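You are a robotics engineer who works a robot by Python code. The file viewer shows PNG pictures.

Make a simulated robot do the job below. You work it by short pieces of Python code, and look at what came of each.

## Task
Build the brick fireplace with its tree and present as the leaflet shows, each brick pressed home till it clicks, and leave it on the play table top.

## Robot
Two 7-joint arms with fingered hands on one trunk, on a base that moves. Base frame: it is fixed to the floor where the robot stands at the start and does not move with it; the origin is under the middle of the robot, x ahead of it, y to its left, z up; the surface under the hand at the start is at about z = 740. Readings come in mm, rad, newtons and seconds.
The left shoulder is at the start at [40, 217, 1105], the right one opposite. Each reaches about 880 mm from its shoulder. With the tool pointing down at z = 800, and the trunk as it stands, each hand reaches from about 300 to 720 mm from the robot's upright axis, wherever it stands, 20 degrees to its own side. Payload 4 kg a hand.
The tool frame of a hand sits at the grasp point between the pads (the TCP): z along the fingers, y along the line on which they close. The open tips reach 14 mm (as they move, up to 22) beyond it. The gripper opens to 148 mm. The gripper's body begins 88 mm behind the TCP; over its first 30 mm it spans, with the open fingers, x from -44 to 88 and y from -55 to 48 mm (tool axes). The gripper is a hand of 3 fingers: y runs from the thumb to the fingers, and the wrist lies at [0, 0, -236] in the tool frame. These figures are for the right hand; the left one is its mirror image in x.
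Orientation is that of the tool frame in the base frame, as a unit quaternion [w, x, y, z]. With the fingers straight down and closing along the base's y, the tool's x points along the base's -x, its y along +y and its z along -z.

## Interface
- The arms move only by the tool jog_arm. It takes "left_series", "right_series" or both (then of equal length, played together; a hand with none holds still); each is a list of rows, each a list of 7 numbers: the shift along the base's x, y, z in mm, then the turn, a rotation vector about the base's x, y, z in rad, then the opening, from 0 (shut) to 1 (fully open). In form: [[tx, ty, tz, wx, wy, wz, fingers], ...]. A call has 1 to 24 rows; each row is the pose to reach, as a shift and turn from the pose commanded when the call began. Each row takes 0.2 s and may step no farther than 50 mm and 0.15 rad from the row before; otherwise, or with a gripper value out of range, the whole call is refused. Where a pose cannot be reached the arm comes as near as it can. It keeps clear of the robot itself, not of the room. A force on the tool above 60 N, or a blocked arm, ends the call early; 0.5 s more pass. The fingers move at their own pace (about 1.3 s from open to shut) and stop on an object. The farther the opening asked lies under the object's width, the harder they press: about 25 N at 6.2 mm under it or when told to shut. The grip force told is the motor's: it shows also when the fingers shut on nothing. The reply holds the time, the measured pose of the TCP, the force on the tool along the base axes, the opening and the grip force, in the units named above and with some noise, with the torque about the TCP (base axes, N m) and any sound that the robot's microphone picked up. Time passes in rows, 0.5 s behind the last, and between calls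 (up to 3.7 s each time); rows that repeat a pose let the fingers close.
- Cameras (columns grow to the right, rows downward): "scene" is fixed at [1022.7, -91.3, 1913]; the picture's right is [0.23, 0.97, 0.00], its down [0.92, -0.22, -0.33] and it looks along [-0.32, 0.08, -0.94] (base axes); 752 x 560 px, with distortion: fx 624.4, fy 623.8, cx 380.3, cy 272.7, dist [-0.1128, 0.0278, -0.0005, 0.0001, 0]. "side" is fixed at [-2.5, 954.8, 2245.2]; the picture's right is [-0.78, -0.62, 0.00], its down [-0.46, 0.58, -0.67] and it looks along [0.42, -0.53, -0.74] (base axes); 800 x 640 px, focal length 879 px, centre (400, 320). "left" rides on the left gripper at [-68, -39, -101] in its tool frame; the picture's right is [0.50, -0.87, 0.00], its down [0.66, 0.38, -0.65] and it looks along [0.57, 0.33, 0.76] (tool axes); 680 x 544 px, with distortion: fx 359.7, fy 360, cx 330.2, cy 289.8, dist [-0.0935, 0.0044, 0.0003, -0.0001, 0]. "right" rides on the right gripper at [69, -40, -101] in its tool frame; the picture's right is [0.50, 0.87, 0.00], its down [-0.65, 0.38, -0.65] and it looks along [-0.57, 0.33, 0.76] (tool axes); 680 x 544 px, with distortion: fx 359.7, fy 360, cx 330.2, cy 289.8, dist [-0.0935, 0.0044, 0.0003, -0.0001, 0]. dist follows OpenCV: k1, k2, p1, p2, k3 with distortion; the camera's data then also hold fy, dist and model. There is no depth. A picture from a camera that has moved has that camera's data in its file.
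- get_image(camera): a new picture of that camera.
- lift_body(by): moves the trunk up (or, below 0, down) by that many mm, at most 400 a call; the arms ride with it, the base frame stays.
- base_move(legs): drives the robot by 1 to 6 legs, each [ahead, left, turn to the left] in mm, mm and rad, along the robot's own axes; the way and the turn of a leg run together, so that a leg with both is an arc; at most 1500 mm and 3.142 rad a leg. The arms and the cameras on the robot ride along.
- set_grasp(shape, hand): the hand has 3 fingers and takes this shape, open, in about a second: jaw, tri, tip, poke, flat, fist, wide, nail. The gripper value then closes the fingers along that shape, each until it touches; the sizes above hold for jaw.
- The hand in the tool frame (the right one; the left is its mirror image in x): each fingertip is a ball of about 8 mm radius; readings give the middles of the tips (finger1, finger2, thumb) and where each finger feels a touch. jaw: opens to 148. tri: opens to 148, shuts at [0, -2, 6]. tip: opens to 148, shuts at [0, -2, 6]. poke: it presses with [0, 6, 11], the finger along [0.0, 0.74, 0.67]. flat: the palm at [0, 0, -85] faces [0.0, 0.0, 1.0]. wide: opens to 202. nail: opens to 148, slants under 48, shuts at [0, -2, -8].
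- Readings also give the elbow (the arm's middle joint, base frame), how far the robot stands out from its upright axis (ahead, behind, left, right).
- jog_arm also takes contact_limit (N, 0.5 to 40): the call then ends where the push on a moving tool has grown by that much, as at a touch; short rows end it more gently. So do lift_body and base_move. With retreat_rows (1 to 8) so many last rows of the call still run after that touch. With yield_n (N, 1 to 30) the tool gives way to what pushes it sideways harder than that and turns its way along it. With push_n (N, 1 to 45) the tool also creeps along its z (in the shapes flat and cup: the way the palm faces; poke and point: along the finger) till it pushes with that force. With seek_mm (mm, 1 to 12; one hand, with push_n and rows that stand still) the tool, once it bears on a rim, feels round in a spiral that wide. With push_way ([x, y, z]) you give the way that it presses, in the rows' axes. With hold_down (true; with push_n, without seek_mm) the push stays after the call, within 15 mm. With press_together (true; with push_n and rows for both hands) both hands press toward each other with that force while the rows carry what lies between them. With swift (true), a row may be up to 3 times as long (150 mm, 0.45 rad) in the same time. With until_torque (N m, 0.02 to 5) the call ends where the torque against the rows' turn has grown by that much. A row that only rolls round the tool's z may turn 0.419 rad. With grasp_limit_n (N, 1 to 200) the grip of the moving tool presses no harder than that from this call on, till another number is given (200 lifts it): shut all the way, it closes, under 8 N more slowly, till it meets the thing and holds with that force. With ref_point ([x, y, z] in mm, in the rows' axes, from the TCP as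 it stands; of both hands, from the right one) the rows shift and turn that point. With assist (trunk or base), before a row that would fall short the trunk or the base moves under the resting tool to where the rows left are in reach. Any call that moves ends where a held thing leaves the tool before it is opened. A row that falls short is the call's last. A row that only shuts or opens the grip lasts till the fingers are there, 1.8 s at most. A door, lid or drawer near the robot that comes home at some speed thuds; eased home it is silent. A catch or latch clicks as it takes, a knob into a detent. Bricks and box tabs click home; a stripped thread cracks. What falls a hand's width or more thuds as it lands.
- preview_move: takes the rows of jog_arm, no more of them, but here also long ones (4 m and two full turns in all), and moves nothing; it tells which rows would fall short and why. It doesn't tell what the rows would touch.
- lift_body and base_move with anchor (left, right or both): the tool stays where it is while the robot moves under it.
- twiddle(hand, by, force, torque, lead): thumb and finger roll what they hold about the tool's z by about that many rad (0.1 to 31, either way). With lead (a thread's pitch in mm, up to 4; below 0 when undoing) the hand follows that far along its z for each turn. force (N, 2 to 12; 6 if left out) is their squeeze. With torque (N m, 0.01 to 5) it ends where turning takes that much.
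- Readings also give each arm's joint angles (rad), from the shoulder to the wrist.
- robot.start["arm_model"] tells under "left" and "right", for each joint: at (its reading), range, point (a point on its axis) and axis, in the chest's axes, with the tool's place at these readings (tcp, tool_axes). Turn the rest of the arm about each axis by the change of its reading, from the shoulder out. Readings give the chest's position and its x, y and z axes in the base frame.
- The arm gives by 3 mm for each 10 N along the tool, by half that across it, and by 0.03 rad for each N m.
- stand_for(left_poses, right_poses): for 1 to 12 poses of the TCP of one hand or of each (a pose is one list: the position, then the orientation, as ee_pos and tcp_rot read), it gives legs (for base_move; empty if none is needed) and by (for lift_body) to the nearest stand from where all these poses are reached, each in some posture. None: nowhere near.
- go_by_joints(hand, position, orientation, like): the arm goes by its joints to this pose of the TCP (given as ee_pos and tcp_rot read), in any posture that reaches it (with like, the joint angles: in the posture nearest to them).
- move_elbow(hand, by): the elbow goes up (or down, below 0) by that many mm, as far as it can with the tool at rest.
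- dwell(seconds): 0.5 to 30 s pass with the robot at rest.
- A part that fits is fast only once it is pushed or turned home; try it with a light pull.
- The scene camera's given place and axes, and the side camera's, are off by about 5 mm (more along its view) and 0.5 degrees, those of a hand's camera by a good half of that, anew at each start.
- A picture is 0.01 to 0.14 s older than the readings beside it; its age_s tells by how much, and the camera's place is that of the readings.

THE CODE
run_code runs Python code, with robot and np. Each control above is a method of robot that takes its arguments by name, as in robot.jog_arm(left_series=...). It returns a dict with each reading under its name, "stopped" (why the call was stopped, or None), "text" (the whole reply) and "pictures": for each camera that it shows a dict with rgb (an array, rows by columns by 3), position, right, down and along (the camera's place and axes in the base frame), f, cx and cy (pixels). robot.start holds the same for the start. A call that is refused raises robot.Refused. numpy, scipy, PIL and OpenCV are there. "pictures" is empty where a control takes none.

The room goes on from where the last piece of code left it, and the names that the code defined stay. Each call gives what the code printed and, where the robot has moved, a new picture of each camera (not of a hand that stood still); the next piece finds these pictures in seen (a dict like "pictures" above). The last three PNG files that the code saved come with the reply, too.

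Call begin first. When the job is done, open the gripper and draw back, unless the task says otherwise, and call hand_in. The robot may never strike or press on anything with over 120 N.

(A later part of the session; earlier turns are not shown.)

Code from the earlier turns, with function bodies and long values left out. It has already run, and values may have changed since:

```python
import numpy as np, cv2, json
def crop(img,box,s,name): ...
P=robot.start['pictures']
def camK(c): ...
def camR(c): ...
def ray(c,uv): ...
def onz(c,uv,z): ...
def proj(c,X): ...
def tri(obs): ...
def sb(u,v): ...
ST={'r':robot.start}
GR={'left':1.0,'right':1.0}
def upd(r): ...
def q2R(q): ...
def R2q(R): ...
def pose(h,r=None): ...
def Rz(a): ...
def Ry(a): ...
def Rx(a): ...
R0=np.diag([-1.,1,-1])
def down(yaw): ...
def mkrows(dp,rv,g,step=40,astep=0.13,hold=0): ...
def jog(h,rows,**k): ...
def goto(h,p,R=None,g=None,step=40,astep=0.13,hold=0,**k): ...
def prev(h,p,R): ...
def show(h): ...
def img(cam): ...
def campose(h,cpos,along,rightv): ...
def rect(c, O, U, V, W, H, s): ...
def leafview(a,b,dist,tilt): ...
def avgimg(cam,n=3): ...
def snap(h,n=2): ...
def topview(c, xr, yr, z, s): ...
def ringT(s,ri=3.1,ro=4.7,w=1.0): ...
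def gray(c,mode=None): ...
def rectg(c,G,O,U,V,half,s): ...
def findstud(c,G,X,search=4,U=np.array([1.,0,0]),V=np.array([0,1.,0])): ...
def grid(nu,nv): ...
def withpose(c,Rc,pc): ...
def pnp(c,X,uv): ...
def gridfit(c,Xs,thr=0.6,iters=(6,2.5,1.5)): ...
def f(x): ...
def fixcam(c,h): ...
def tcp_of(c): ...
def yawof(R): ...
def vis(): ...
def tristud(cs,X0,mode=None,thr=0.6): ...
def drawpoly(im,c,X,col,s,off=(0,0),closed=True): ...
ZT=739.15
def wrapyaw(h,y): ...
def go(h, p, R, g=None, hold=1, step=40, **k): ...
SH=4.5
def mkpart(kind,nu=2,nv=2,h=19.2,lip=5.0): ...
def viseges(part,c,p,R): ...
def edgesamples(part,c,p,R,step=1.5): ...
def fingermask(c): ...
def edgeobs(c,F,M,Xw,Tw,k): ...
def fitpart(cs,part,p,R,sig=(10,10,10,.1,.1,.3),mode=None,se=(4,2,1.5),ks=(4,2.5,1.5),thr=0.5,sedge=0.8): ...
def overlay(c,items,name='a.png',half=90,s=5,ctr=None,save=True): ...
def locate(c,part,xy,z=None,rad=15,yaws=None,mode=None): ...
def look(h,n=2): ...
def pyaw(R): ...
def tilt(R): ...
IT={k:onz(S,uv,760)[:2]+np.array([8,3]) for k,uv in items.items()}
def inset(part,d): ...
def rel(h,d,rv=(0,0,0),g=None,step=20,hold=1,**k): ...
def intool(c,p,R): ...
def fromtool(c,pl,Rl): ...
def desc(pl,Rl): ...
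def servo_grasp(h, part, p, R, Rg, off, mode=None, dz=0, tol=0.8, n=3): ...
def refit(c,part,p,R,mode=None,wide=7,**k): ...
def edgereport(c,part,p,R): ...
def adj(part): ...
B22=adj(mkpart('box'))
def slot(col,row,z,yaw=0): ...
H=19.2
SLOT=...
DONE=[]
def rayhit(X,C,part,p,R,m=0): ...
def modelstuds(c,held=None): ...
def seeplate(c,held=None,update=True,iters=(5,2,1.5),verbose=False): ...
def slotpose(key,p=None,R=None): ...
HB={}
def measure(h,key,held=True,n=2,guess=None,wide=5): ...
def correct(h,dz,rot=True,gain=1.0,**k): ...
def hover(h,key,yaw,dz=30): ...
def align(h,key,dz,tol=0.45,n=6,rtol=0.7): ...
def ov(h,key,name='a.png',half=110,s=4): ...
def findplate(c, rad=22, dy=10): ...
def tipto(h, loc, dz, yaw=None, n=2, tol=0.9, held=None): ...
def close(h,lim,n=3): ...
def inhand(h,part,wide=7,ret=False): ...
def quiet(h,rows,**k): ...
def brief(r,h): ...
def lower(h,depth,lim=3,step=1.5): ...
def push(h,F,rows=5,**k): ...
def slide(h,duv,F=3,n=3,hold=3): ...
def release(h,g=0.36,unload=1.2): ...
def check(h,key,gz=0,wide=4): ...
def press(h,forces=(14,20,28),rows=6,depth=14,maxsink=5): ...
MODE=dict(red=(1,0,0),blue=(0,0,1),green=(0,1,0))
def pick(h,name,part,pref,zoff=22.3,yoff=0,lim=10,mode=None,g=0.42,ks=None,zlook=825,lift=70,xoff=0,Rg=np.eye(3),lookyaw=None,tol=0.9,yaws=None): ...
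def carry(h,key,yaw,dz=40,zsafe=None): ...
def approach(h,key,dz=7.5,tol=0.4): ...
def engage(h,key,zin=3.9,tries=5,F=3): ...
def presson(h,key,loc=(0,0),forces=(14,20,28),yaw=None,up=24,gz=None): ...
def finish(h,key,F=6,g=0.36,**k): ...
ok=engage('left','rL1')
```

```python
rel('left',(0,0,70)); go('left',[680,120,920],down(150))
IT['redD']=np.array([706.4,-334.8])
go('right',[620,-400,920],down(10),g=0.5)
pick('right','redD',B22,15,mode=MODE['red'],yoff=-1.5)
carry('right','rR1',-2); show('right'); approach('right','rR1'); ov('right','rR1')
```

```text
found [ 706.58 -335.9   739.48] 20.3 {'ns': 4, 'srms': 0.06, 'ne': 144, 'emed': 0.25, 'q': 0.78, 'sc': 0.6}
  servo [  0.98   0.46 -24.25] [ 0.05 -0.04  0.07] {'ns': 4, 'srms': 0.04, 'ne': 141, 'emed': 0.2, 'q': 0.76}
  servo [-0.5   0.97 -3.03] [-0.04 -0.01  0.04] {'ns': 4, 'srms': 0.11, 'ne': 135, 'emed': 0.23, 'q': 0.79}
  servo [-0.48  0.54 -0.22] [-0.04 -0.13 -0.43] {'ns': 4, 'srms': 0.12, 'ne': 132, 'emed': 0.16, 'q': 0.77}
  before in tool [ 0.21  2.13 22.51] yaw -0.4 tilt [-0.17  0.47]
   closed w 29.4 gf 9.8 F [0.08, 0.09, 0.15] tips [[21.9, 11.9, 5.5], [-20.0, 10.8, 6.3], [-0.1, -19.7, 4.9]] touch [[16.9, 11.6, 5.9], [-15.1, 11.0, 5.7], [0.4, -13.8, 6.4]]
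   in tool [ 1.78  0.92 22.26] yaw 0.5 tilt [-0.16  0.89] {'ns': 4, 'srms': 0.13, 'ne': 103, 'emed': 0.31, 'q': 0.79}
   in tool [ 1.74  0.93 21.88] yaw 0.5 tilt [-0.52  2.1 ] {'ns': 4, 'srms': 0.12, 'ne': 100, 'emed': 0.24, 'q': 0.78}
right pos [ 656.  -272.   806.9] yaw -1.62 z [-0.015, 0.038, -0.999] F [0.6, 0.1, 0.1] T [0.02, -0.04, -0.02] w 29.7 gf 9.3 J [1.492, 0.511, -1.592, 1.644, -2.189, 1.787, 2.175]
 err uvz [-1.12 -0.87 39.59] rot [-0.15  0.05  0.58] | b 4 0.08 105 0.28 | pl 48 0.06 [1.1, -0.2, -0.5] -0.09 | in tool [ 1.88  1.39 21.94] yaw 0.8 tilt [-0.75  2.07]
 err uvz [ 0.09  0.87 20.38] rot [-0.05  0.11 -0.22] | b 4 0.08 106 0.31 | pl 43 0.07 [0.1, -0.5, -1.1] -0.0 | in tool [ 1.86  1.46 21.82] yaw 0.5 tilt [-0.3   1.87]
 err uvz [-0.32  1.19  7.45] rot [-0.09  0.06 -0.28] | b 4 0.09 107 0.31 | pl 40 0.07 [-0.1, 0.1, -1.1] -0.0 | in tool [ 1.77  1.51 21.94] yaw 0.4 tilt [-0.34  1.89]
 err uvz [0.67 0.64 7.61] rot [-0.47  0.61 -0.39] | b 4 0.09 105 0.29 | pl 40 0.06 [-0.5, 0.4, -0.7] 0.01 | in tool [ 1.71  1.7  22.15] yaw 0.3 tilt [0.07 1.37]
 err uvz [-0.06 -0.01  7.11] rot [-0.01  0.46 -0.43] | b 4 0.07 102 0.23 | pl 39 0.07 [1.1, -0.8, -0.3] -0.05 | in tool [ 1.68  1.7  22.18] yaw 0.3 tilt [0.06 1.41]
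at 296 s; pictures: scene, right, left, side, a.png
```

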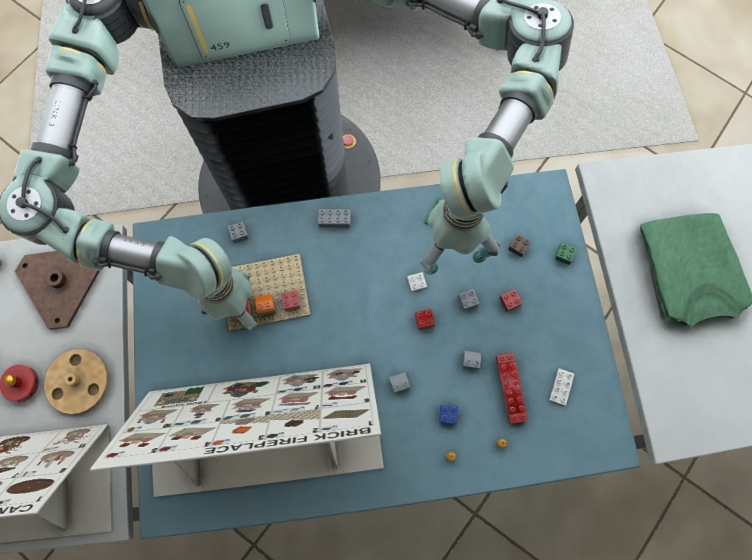

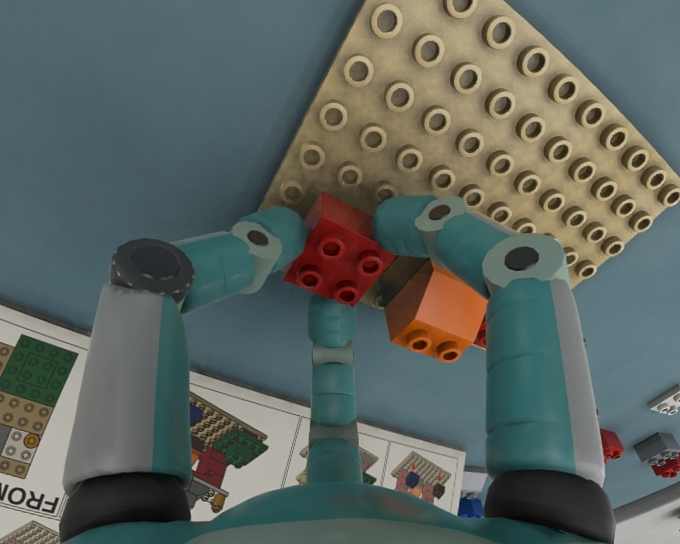

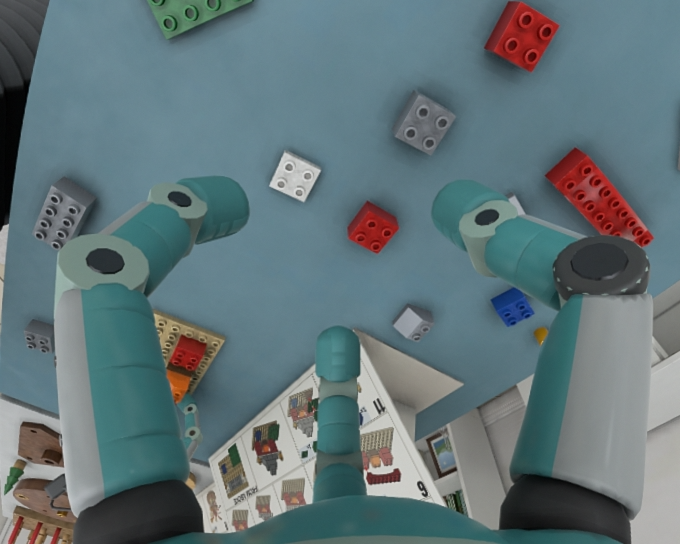

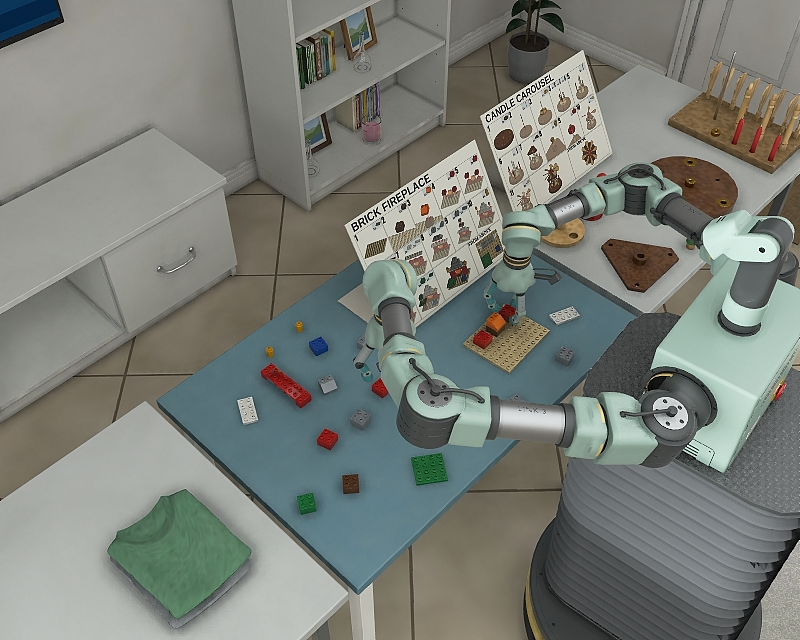

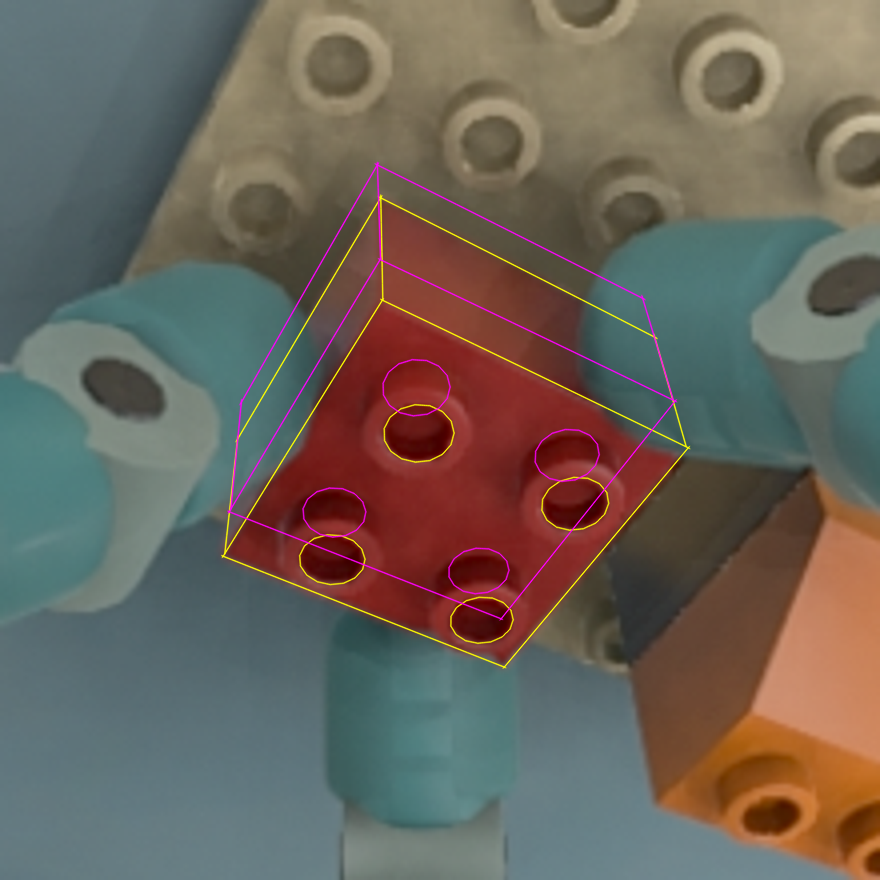

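```python
ok=engage('right','rR1'); print('engaged',ok)
if ok: finish('right','rR1')
```

```text
z 770.0 F [-0.1, 0.2, 0.7] w 29.4 gf 10.0 ['touch']
 err uvz [ 0.08 -0.04  3.36] rot [-0.2   0.17 -0.09] | b 4 0.07 106 0.22 | pl 39 0.07 [-0.9, 1.1, -1.2] 0.19 | in tool [ 1.6   1.73 22.18] yaw 0.7 tilt [0.24 1.68]
engaged True
   z 769.6 F [-0.14, -0.14, 5.18] w 29.7 gf 9.9 []
   z 769.2 F [0.05, 0.01, 0.77] w 52.5 gf 0.1 []
 err uvz [ 0.28 -0.13  3.42] rot [-0.32 -0.39 -0.03] | b 4 0.09 141 0.19 | pl 40 0.05 [0.1, 0.1, -0.2] 0.02 
   z 787.7 F [-0.3, 0.0, -0.3] w 0.0 gf 25.1 ['touch']
   z 784.3 F [-0.34, 0.25, 10.09] w 0.0 gf 25.1 []
   z 784.0 F [-0.97, -1.48, 18.45] w 0.0 gf 25.1 ['heard: click']
 err uvz [ 0.25 -0.1   0.31] rot [ 0.2  -0.46 -0.16] | b 4 0.07 140 0.13 | pl 40 0.08 [-0.7, 0.3, -1.0] 0.06 
CLICK rR1
at 313 s; pictures: scene, right, side, a.png
```

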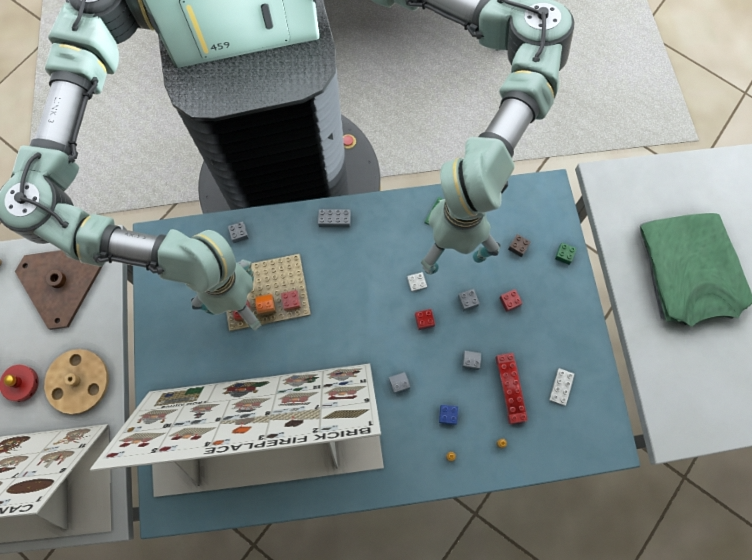

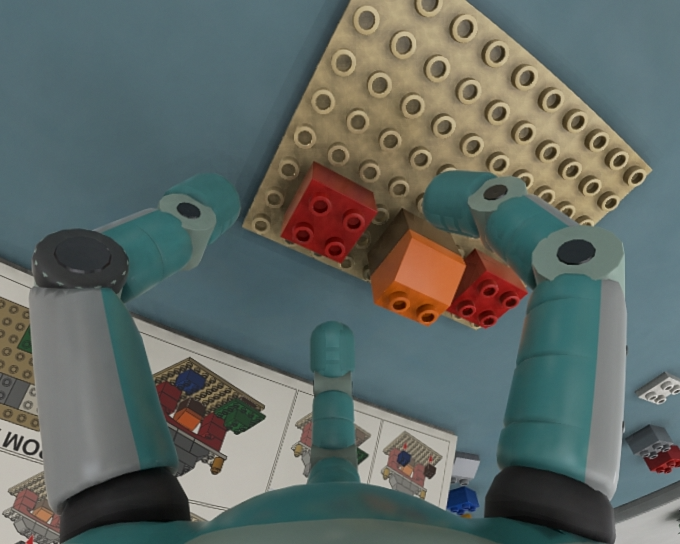

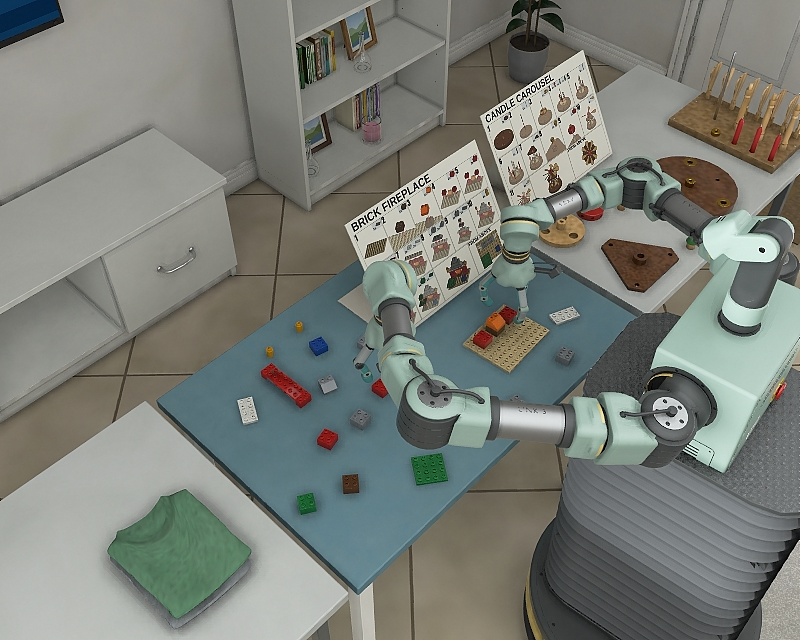

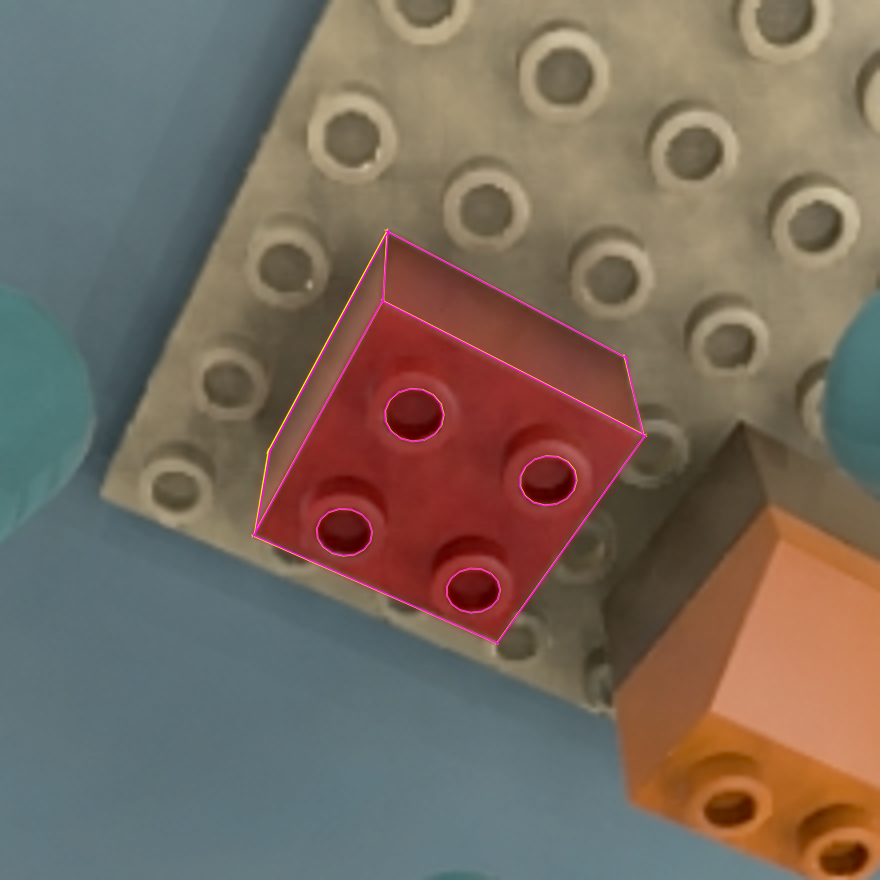

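```python
rel('right',(0,0,80)); go('right',[540,-520,1000],down(0))
pick('left','redC',B22,150,mode=MODE['red'],yoff=-1.5,zoff=20)
carry('left','rL2',178); approach('left','rL2')
ok=engage('left','rL2'); print('engaged',ok)
if ok: finish('left','rL2')
```

```text
found [750.71  67.23 739.09] 88.8 {'ns': 4, 'srms': 0.05, 'ne': 145, 'emed': 0.15, 'q': 0.82, 'sc': 0.62}
  servo [  1.34   1.93 -23.92] [-0.19 -0.2   0.23] {'ns': 4, 'srms': 0.05, 'ne': 139, 'emed': 0.12, 'q': 0.84}
  servo [-0.64  0.32 -4.37] [-0.02  0.25 -0.2 ] {'ns': 4, 'srms': 0.09, 'ne': 138, 'emed': 0.14, 'q': 0.82}
  servo [ 0.6   0.65 -0.56] [ 0.36 -0.3   0.21] {'ns': 4, 'srms': 0.1, 'ne': 135, 'emed': 0.14, 'q': 0.81}
  servo [-0.75  0.3   1.42] [ 0.01  0.17 -0.16] {'ns': 4, 'srms': 0.14, 'ne': 133, 'emed': 0.12, 'q': 0.8}
  before in tool [ 0.14  1.65 20.44] yaw -0.2 tilt [-0.14  0.02]
   closed w 30.0 gf 10.1 F [-0.1, 0.0, 0.09] tips [[-21.6, 11.2, 6.3], [20.4, 10.9, 5.8], [0.3, -19.2, 5.0]] touch [[-15.4, 11.3, 6.4], [15.6, 10.9, 6.5], [-0.7, -14.0, 5.3]]
   in tool [ 0.2   1.24 19.48] yaw -0.1 tilt [0.07 0.27] {'ns': 4, 'srms': 0.11, 'ne': 108, 'emed': 0.14, 'q': 0.8}
   in tool [ 0.29  1.39 19.4 ] yaw 0.4 tilt [0.29 0.81] {'ns': 4, 'srms': 0.07, 'ne': 106, 'emed': 0.13, 'q': 0.81}
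 err uvz [ 0.5  -0.24 39.23] rot [-0.66  0.36 -0.98] | b 4 0.11 103 0.19 | pl 52 0.09 [0.6, -0.3, -0.5] 0.04 | in tool [-0.12  1.72 19.19] yaw -0.6 tilt [-0.44  1.29]
 err uvz [ 0.09 -1.11 19.4 ] rot [0.08 0.45 0.37] | b 4 0.1 104 0.19 | pl 46 0.1 [-0.1, -0.3, -0.6] -0.04 | in tool [-0.02  1.87 19.14] yaw 0.1 tilt [-0.41  1.52]
 err uvz [-0.9   0.41  7.69] rot [-0.11 -0.06  0.36] | b 4 0.07 104 0.18 | pl 44 0.1 [-0.6, 0.3, -0.7] -0.02 | in tool [-0.07  1.88 19.04] yaw 0.1 tilt [-0.42  1.46]
 err uvz [ 0.46 -0.6   7.9 ] rot [-0.06 -0.06  0.38] | b 4 0.08 105 0.18 | pl 44 0.08 [0.4, -0.1, -0.3] 0.03 | in tool [-0.05  1.88 19.07] yaw 0.1 tilt [-0.4   1.48]
 err uvz [0.28 0.77 7.28] rot [-0.05 -0.1   0.37] | b 4 0.08 105 0.16 | pl 44 0.1 [0.3, 0.2, -0.6] 0.03 | in tool [-0.06  1.88 19.04] yaw 0.1 tilt [-0.39  1.45]
 err uvz [-0.48  0.12  7.5 ] rot [-0.04 -0.1   0.35] | b 4 0.08 105 0.17 | pl 44 0.1 [-0.6, -0.1, -0.2] -0.15 | in tool [-0.07  1.89 19.04] yaw 0.1 tilt [-0.41  1.42]
 err uvz [-0.04  0.41  7.75] rot [-0.08 -0.11  0.32] | b 4 0.1 105 0.19 | pl 44 0.09 [-0.2, -0.0, -0.1] -0.0 | in tool [-0.03  1.9  19.12] yaw 0.0 tilt [-0.41  1.4 ]
 err uvz [ 0.36 -0.31  6.9 ] rot [-0.17 -0.88  0.24] | b 4 0.1 106 0.17 | pl 44 0.11 [0.7, 0.4, -0.2] 0.13 | in tool [-0.05  1.99 19.3 ] yaw -0.0 tilt [-0.49  0.64]
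   z 787.3 F [-0.8, -0.1, -0.3] w 28.6 gf 9.6 ['touch']
 err uvz [-0.15 -0.14  3.56] rot [-0.16 -0.35 -0.27] | b 4 0.08 107 0.2 | pl 45 0.1 [0.9, 0.6, -0.6] 0.18 | in tool [ 0.01  2.08 19.38] yaw -0.4 tilt [-0.48  1.13]
engaged True
   z 786.2 F [0.18, 1.0, 4.66] w 28.6 gf 10.4 []
   z 786.2 F [-0.2, 0.02, 0.41] w 53.2 gf 0.0 []
 err uvz [-0.07 -0.22  3.52] rot [ 0.09 -0.16 -0.15] | b 4 0.07 140 0.16 | pl 47 0.09 [0.3, 0.2, -0.6] -0.07 
   z 806.6 F [-0.1, -0.2, 2.3] w 0.3 gf 24.9 ['touch']
   z 802.0 F [-1.18, 2.33, 9.84] w 0.3 gf 24.7 ['heard: click']
 err uvz [-0.02 -0.16  0.36] rot [-0.21 -0.19 -0.2 ] | b 4 0.05 131 0.23 | pl 43 0.09 [0.9, 0.6, 0.3] 0.04 
CLICK rL2
at 349 s; pictures: scene, right, left, side, a.png
```

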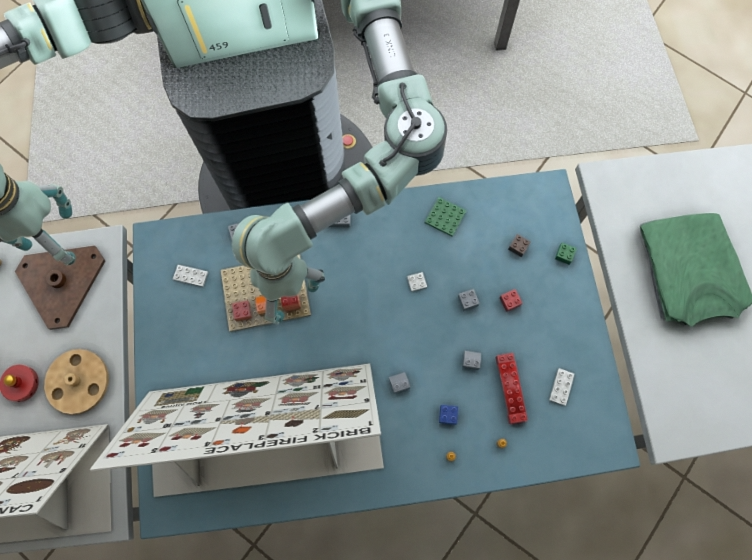

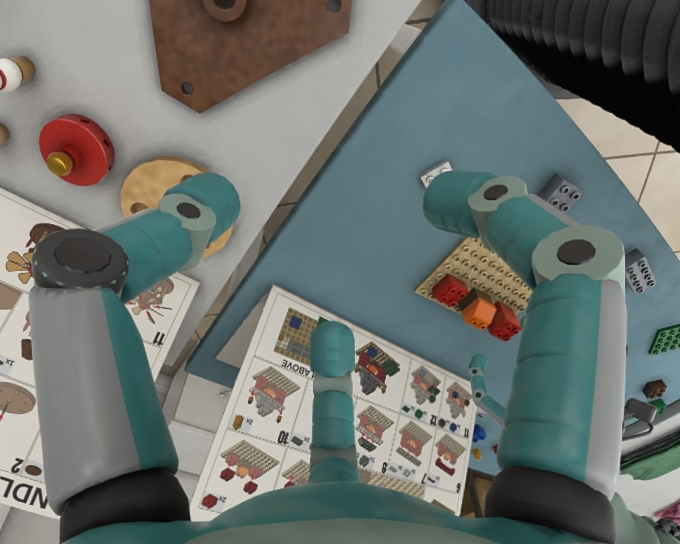

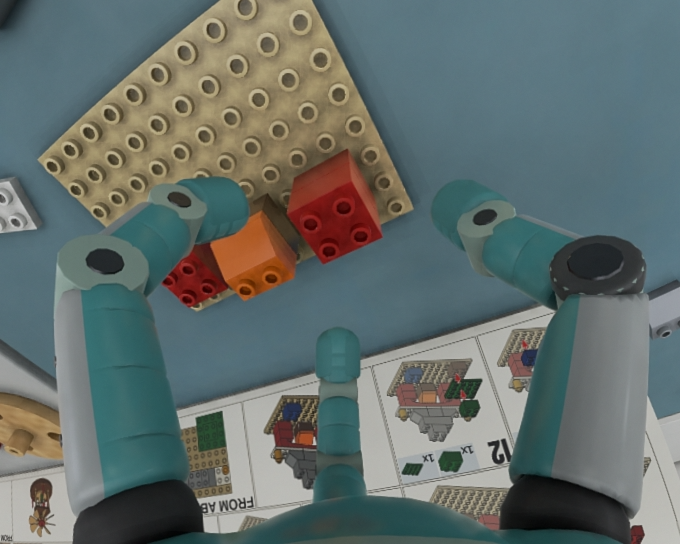

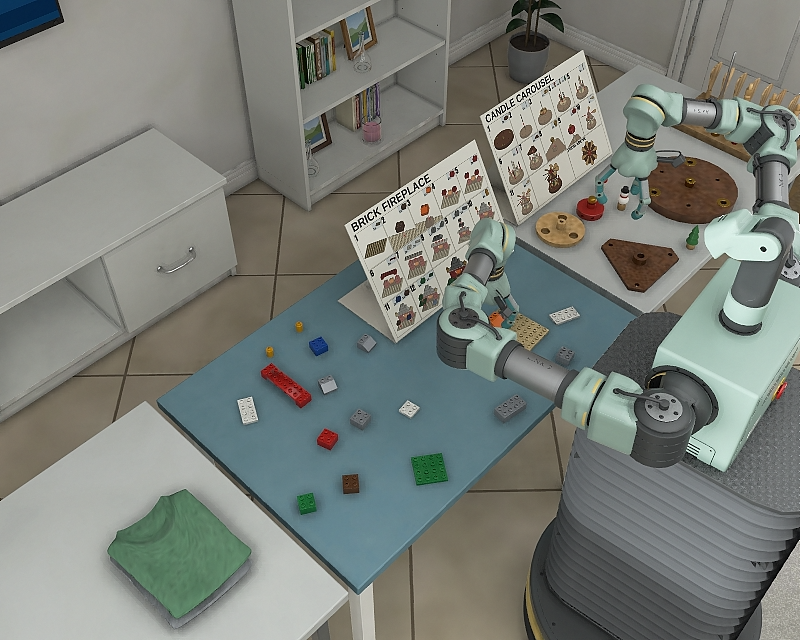

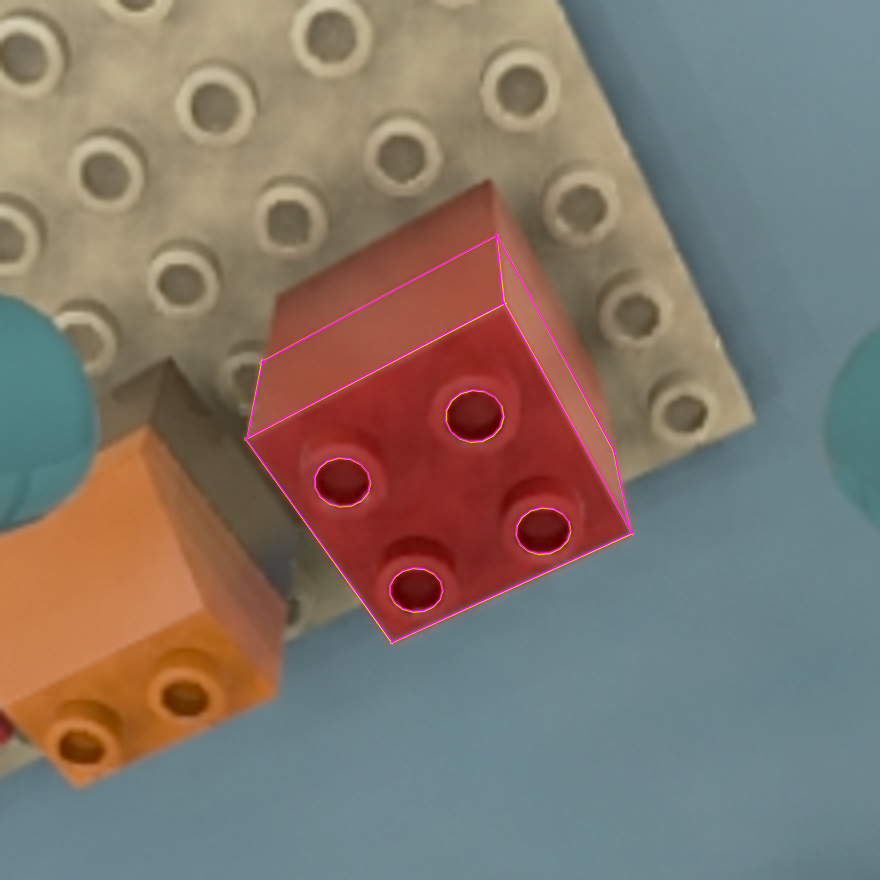

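```python
rel('left',(0,0,60))
IT['redB']=IT['redB']+[5,1]
pick('left','redB',B22,60,mode=MODE['red'],yoff=-1.5,zoff=20)
carry('left','rR2',-2); show('left'); approach('left','rR2',tol=0.55); ov('left','rR2')
```

```text
found [752.91 239.98 739.55] 9.8 {'ns': 4, 'srms': 0.1, 'ne': 141, 'emed': 0.19, 'q': 0.67, 'sc': 0.43}
  servo [  1.52  -0.38 -24.22] [-0.03 -0.44  0.27] {'ns': 4, 'srms': 0.09, 'ne': 139, 'emed': 0.17, 'q': 0.71}
  servo [-0.15  0.91 -3.85] [-0.12  0.   -0.26] {'ns': 4, 'srms': 0.17, 'ne': 137, 'emed': 0.18, 'q': 0.72}
  servo [ 0.35 -0.08 -0.63] [-0.14  0.02 -0.31] {'ns': 4, 'srms': 0.13, 'ne': 137, 'emed': 0.18, 'q': 0.73}
  before in tool [ 0.19  1.19 20.63] yaw -0.3 tilt [0.24 0.14]
   closed w 30.9 gf 9.9 F [0.03, 0.05, 0.11] tips [[-20.2, 10.4, 5.8], [22.2, 11.1, 5.5], [0.3, -20.2, 5.1]] touch [[-15.6, 11.3, 5.4], [16.3, 11.6, 4.7], [0.1, -14.7, 4.8]]
   in tool [ 0.47  1.04 19.79] yaw 0.5 tilt [-0.6   0.31] {'ns': 4, 'srms': 0.11, 'ne': 104, 'emed': 0.29, 'q': 0.71}
   in tool [ 0.48  0.93 19.7 ] yaw 0.6 tilt [-0.46  0.54] {'ns': 4, 'srms': 0.12, 'ne': 104, 'emed': 0.25, 'q': 0.72}
left pos [ 655.5 -271.1  824.7] yaw -1.84 z [-0.006, 0.014, -1.0] F [0.0, -0.1, 0.8] T [0.0, 0.0, 0.04] w 31.1 gf 10.3 J [1.681, -0.176, -1.871, 1.082, -1.817, 1.613, -0.867]
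 err uvz [-0.7  -0.49 40.67] rot [-0.06  0.76 -0.63] | b 4 0.08 107 0.24 | pl 20 0.09 [0.2, -0.5, -0.3] 0.14 | in tool [ 0.48  0.84 19.65] yaw 0.2 tilt [-0.22  0.06]
 err uvz [ 0.27 -0.21 20.16] rot [ 0.27 -0.46  0.24] | b 4 0.09 106 0.24 | pl 20 0.06 [-0.5, -0.0, 0.6] -0.09 | in tool [ 0.23  0.74 19.47] yaw 0.2 tilt [-0.48  0.17]
 err uvz [-0.96  0.16  6.98] rot [0.53 0.05 0.2 ] | b 4 0.08 108 0.23 | pl 22 0.08 [0.2, 0.4, 0.1] -0.08 | in tool [ 0.04  0.66 19.27] yaw 0.2 tilt [-0.61  0.21]
 err uvz [0.42 0.59 7.66] rot [-0.03  0.16 -0.38] | b 4 0.09 109 0.2 | pl 22 0.08 [-0.1, -0.3, -0.2] 0.11 | in tool [ 0.07  0.69 19.29] yaw 0.2 tilt [-0.59  0.17]
 err uvz [-0.28 -0.67  7.22] rot [-0.03  0.19 -0.36] | b 4 0.07 108 0.23 | pl 22 0.08 [-0.3, 0.1, 0.0] 0.02 | in tool [ 0.08  0.71 19.32] yaw 0.2 tilt [-0.6   0.15]
 err uvz [ 0.21 -0.26  7.64] rot [ 0.    0.16 -0.36] | b 4 0.08 107 0.22 | pl 23 0.08 [-0.1, 0.1, 0.0] 0.01 | in tool [ 0.08  0.7  19.33] yaw 0.2 tilt [-0.61  0.18]
at 370 s; pictures: scene, left, side, a.png
```

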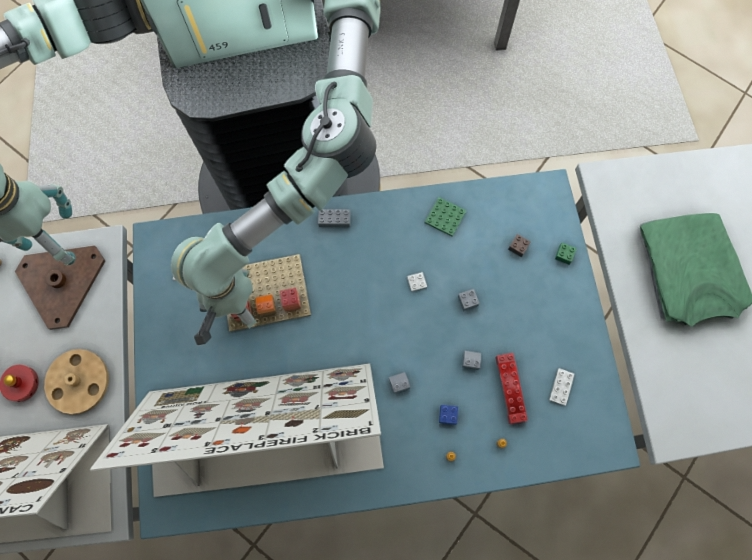

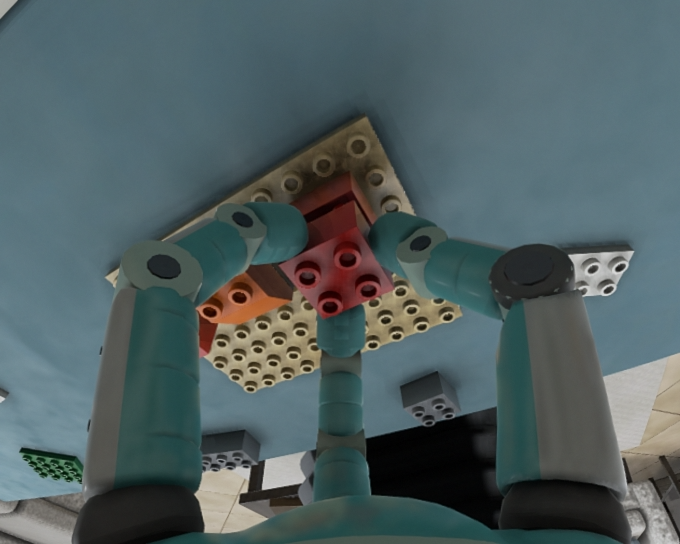

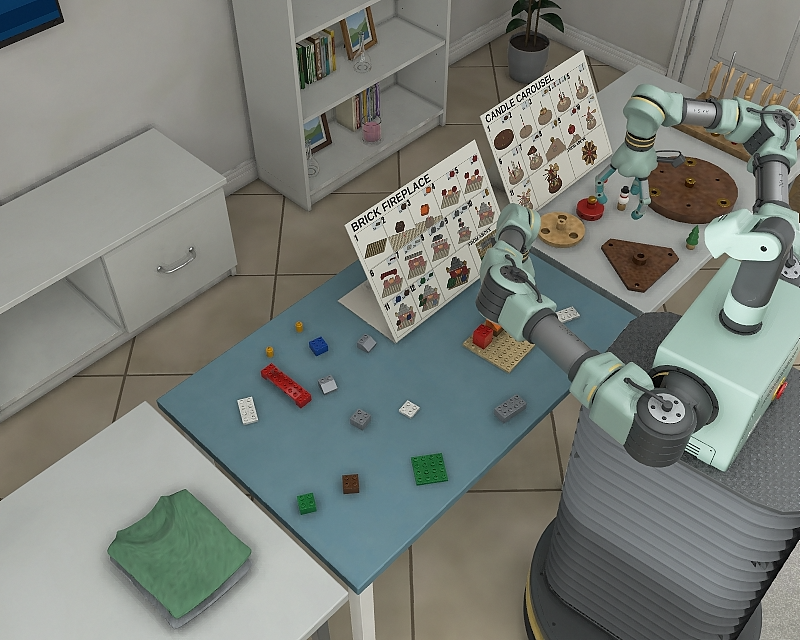

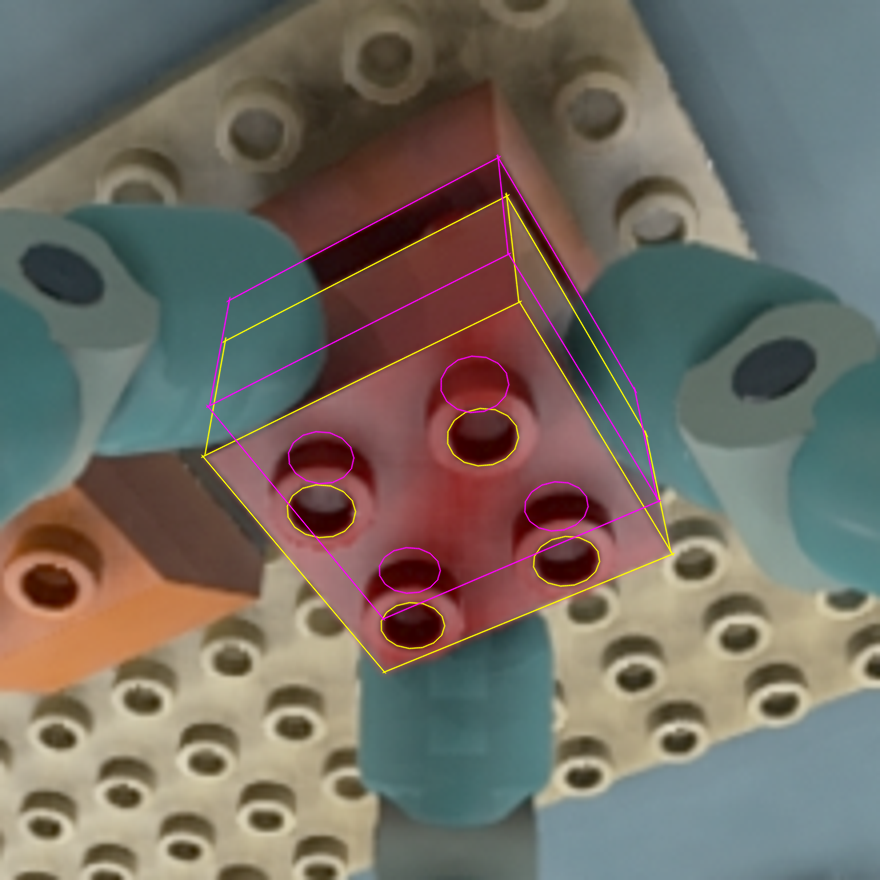

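```python
ok=engage('left','rR2'); print('engaged',ok)
if ok: finish('left','rR2')
rel('left',(0,0,70))
# column corners, from the scene and side pictures at the start
print(tri([(P['scene'],(220+181/3,133/3)),(P['side'],(540+275/2.5,340+152/2.5))]))
print(tri([(P['scene'],(220+472/3,70/3)),(P['side'],(540+172/2.5,340+287/2.5))]))
for uv in [(181,133),(135,130),(65,90),(472,70),(503,52),(535,5)]: print(onz(P['scene'],(220+uv[0]/3,uv[1]/3),900))
for uv in [(275,152),(320,118),(380,115),(172,287),(157,340),(430,565),(648,690)]: print('side',onz(P['side'],(540+uv[0]/2.5,340+uv[1]/2.5),900))
```

```text
z 787.3 F [-0.4, 0.1, 0.2] w 31.2 gf 9.8 ['touch']
 err uvz [0.18 0.26 3.54] rot [-0.19  0.01 -0.03] | b 4 0.07 106 0.24 | pl 25 0.1 [1.3, -0.3, 0.0] -0.07 | in tool [ 0.16  0.8  19.3 ] yaw 0.5 tilt [-0.46  0.34]
engaged True
   z 785.8 F [0.71, 0.24, 4.87] w 31.5 gf 10.1 []
   z 785.5 F [-0.24, -0.14, 1.07] w 54.0 gf 0.0 []
 err uvz [0.19 0.49 3.49] rot [ 0.36 -0.13 -0.11] | b 4 0.07 140 0.18 | pl 33 0.08 [-0.1, 0.5, 0.5] -0.08 
   z 806.9 F [0.3, 0.2, 0.1] w 0.1 gf 24.7 ['touch']
   z 802.9 F [-0.14, 0.04, 10.15] w 0.1 gf 25.2 ['heard: click']
 err uvz [0.07 0.27 0.53] rot [ 0.55  0.33 -0.08] | b 4 0.07 139 0.24 | pl 42 0.08 [-0.1, -0.4, 0.1] 0.08 
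CLICK rR2
(array([237.48, -85.54, 981.55]), [array([5. , 3.5]), array([ 5.5, -2.7])])
(array([ 239.15,   88.26, 1001.91]), [array([-0.1, -0.1]), array([-0.1,  0. ])])
[157.62 -93.32 900.  ]
[ 147.44 -123.07  900.  ]
[ 101.51 -164.26  900.  ]
[151.73 108.49 900.  ]
[141.26 132.7  900.  ]
[105.54 164.13 900.  ]
side [ 258.2  -140.21  900.  ]
side [ 246.48 -191.59  900.  ]
side [ 211.43 -223.25  900.  ]
side [258.83  17.   900.  ]
side [244.87  63.27 900.  ]
side [ 17.14 103.24 900.  ]
side [-128.2   96.8  900. ]
at 387 s; pictures: scene, left, side, a.png
```

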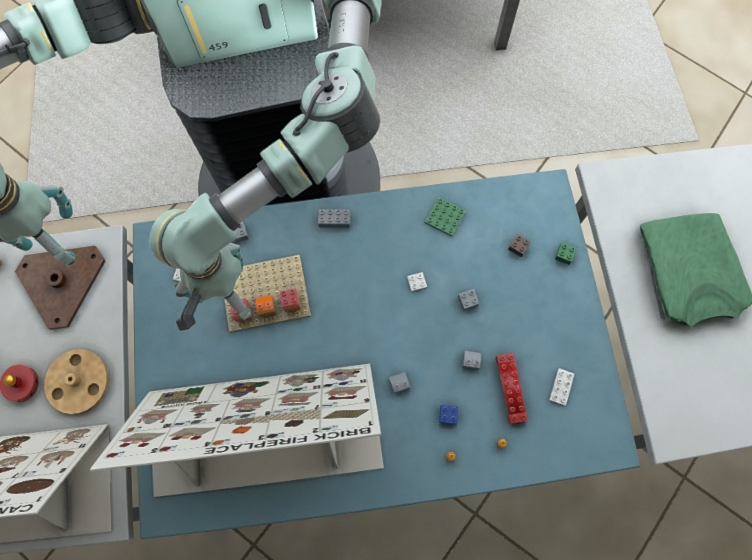

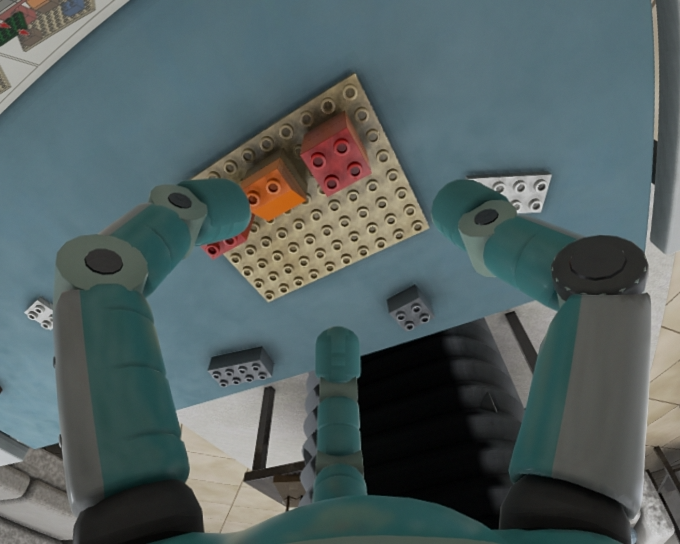

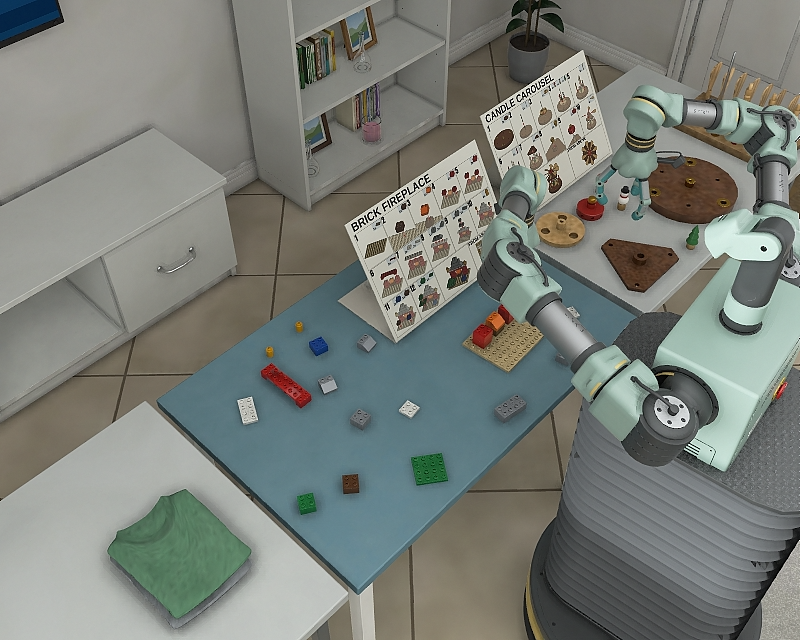

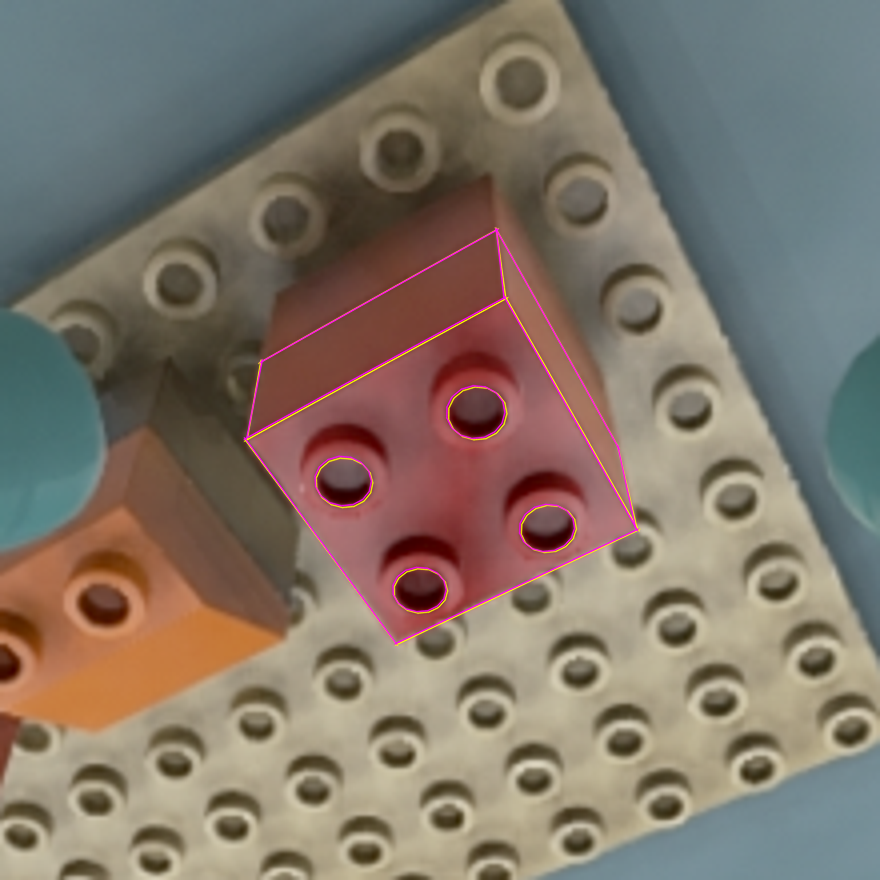

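```python
def basepose(): return np.array(ST['r']['robot x, y, heading'],float)
def clearance(x,y,th):
    n=np.array([np.cos(np.radians(-5.5)),np.sin(np.radians(-5.5))]); a=th-np.radians(-5.5)
    return (np.array([453,0])-[x,y])@n-(174*abs(np.cos(a))+85*abs(np.sin(a))+65)
def drive(x,y,thdeg):
    b=basepose(); th=np.radians(thdeg); d=Rz(-np.degrees(b[2]))[:2,:2]@(np.array([x,y])-b[:2]); legs=[]
    if np.linalg.norm(d)>2: legs.append([float(d[0]),float(d[1]),0.])
    if abs(th-b[2])>.01: legs.append([0.,0.,float(th-b[2])])
    cl=min(clearance(x,y,t) for t in np.linspace(b[2],th,20)); assert cl>25,cl
    r=upd(robot.base_move(legs=legs)); print('base',r['stopped'],r['robot x, y, heading'],'clear %.0f'%clearance(*basepose()))
go('left',[500,200,930],down(120),g=0.5); show('left')
drive(150,100,-60); drive(190,100,-60); show('left'); show('right')
for nm in ['arch','w24B','blue','c1','c2','slA','slB']:
    print(nm,prev('left',[*(IT[nm]+[4,1]),760],down(90))[:90].split('\n')[0])
```

```text
left pos [498.7 200.3 927.3] yaw 120.25 z [0.003, 0.005, -1.0] F [0.2, -0.2, -1.0] T [-0.01, -0.02, 0.01] w 73.0 gf 0.1 J [2.042, 1.257, -1.861, 2.204, -2.025, 1.965, 0.815]
base None [153.6, 100.0, -1.049] clear 73
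base None [184.9, 96.9, -1.051] clear 41
left pos [679.6 -54.3 927. ] yaw 60.10 z [0.007, -0.0, -1.0] F [-0.2, -0.1, 0.1] T [0.0, -0.01, -0.03] w 73.0 gf 0.1 J [2.03, 1.227, -1.859, 2.19, -2.021, 1.958, 0.834]
right pos [  75.1 -443.8  996.9] yaw -60.10 z [0.003, 0.001, -1.0] F [-0.5, -0.2, -0.3] T [0.01, -0.01, 0.0] w 73.7 gf 0.0 J [2.028, 1.185, -1.688, 1.941, -2.091, 2.225, 1.553]
arch every row is in reach
w24B every row is in reach
blue every row is in reach
c1 every row is in reach
c2 every row is in reach
slA every row is in reach
slB every row is in reach
at 398 s; pictures: scene, right, left, side
```

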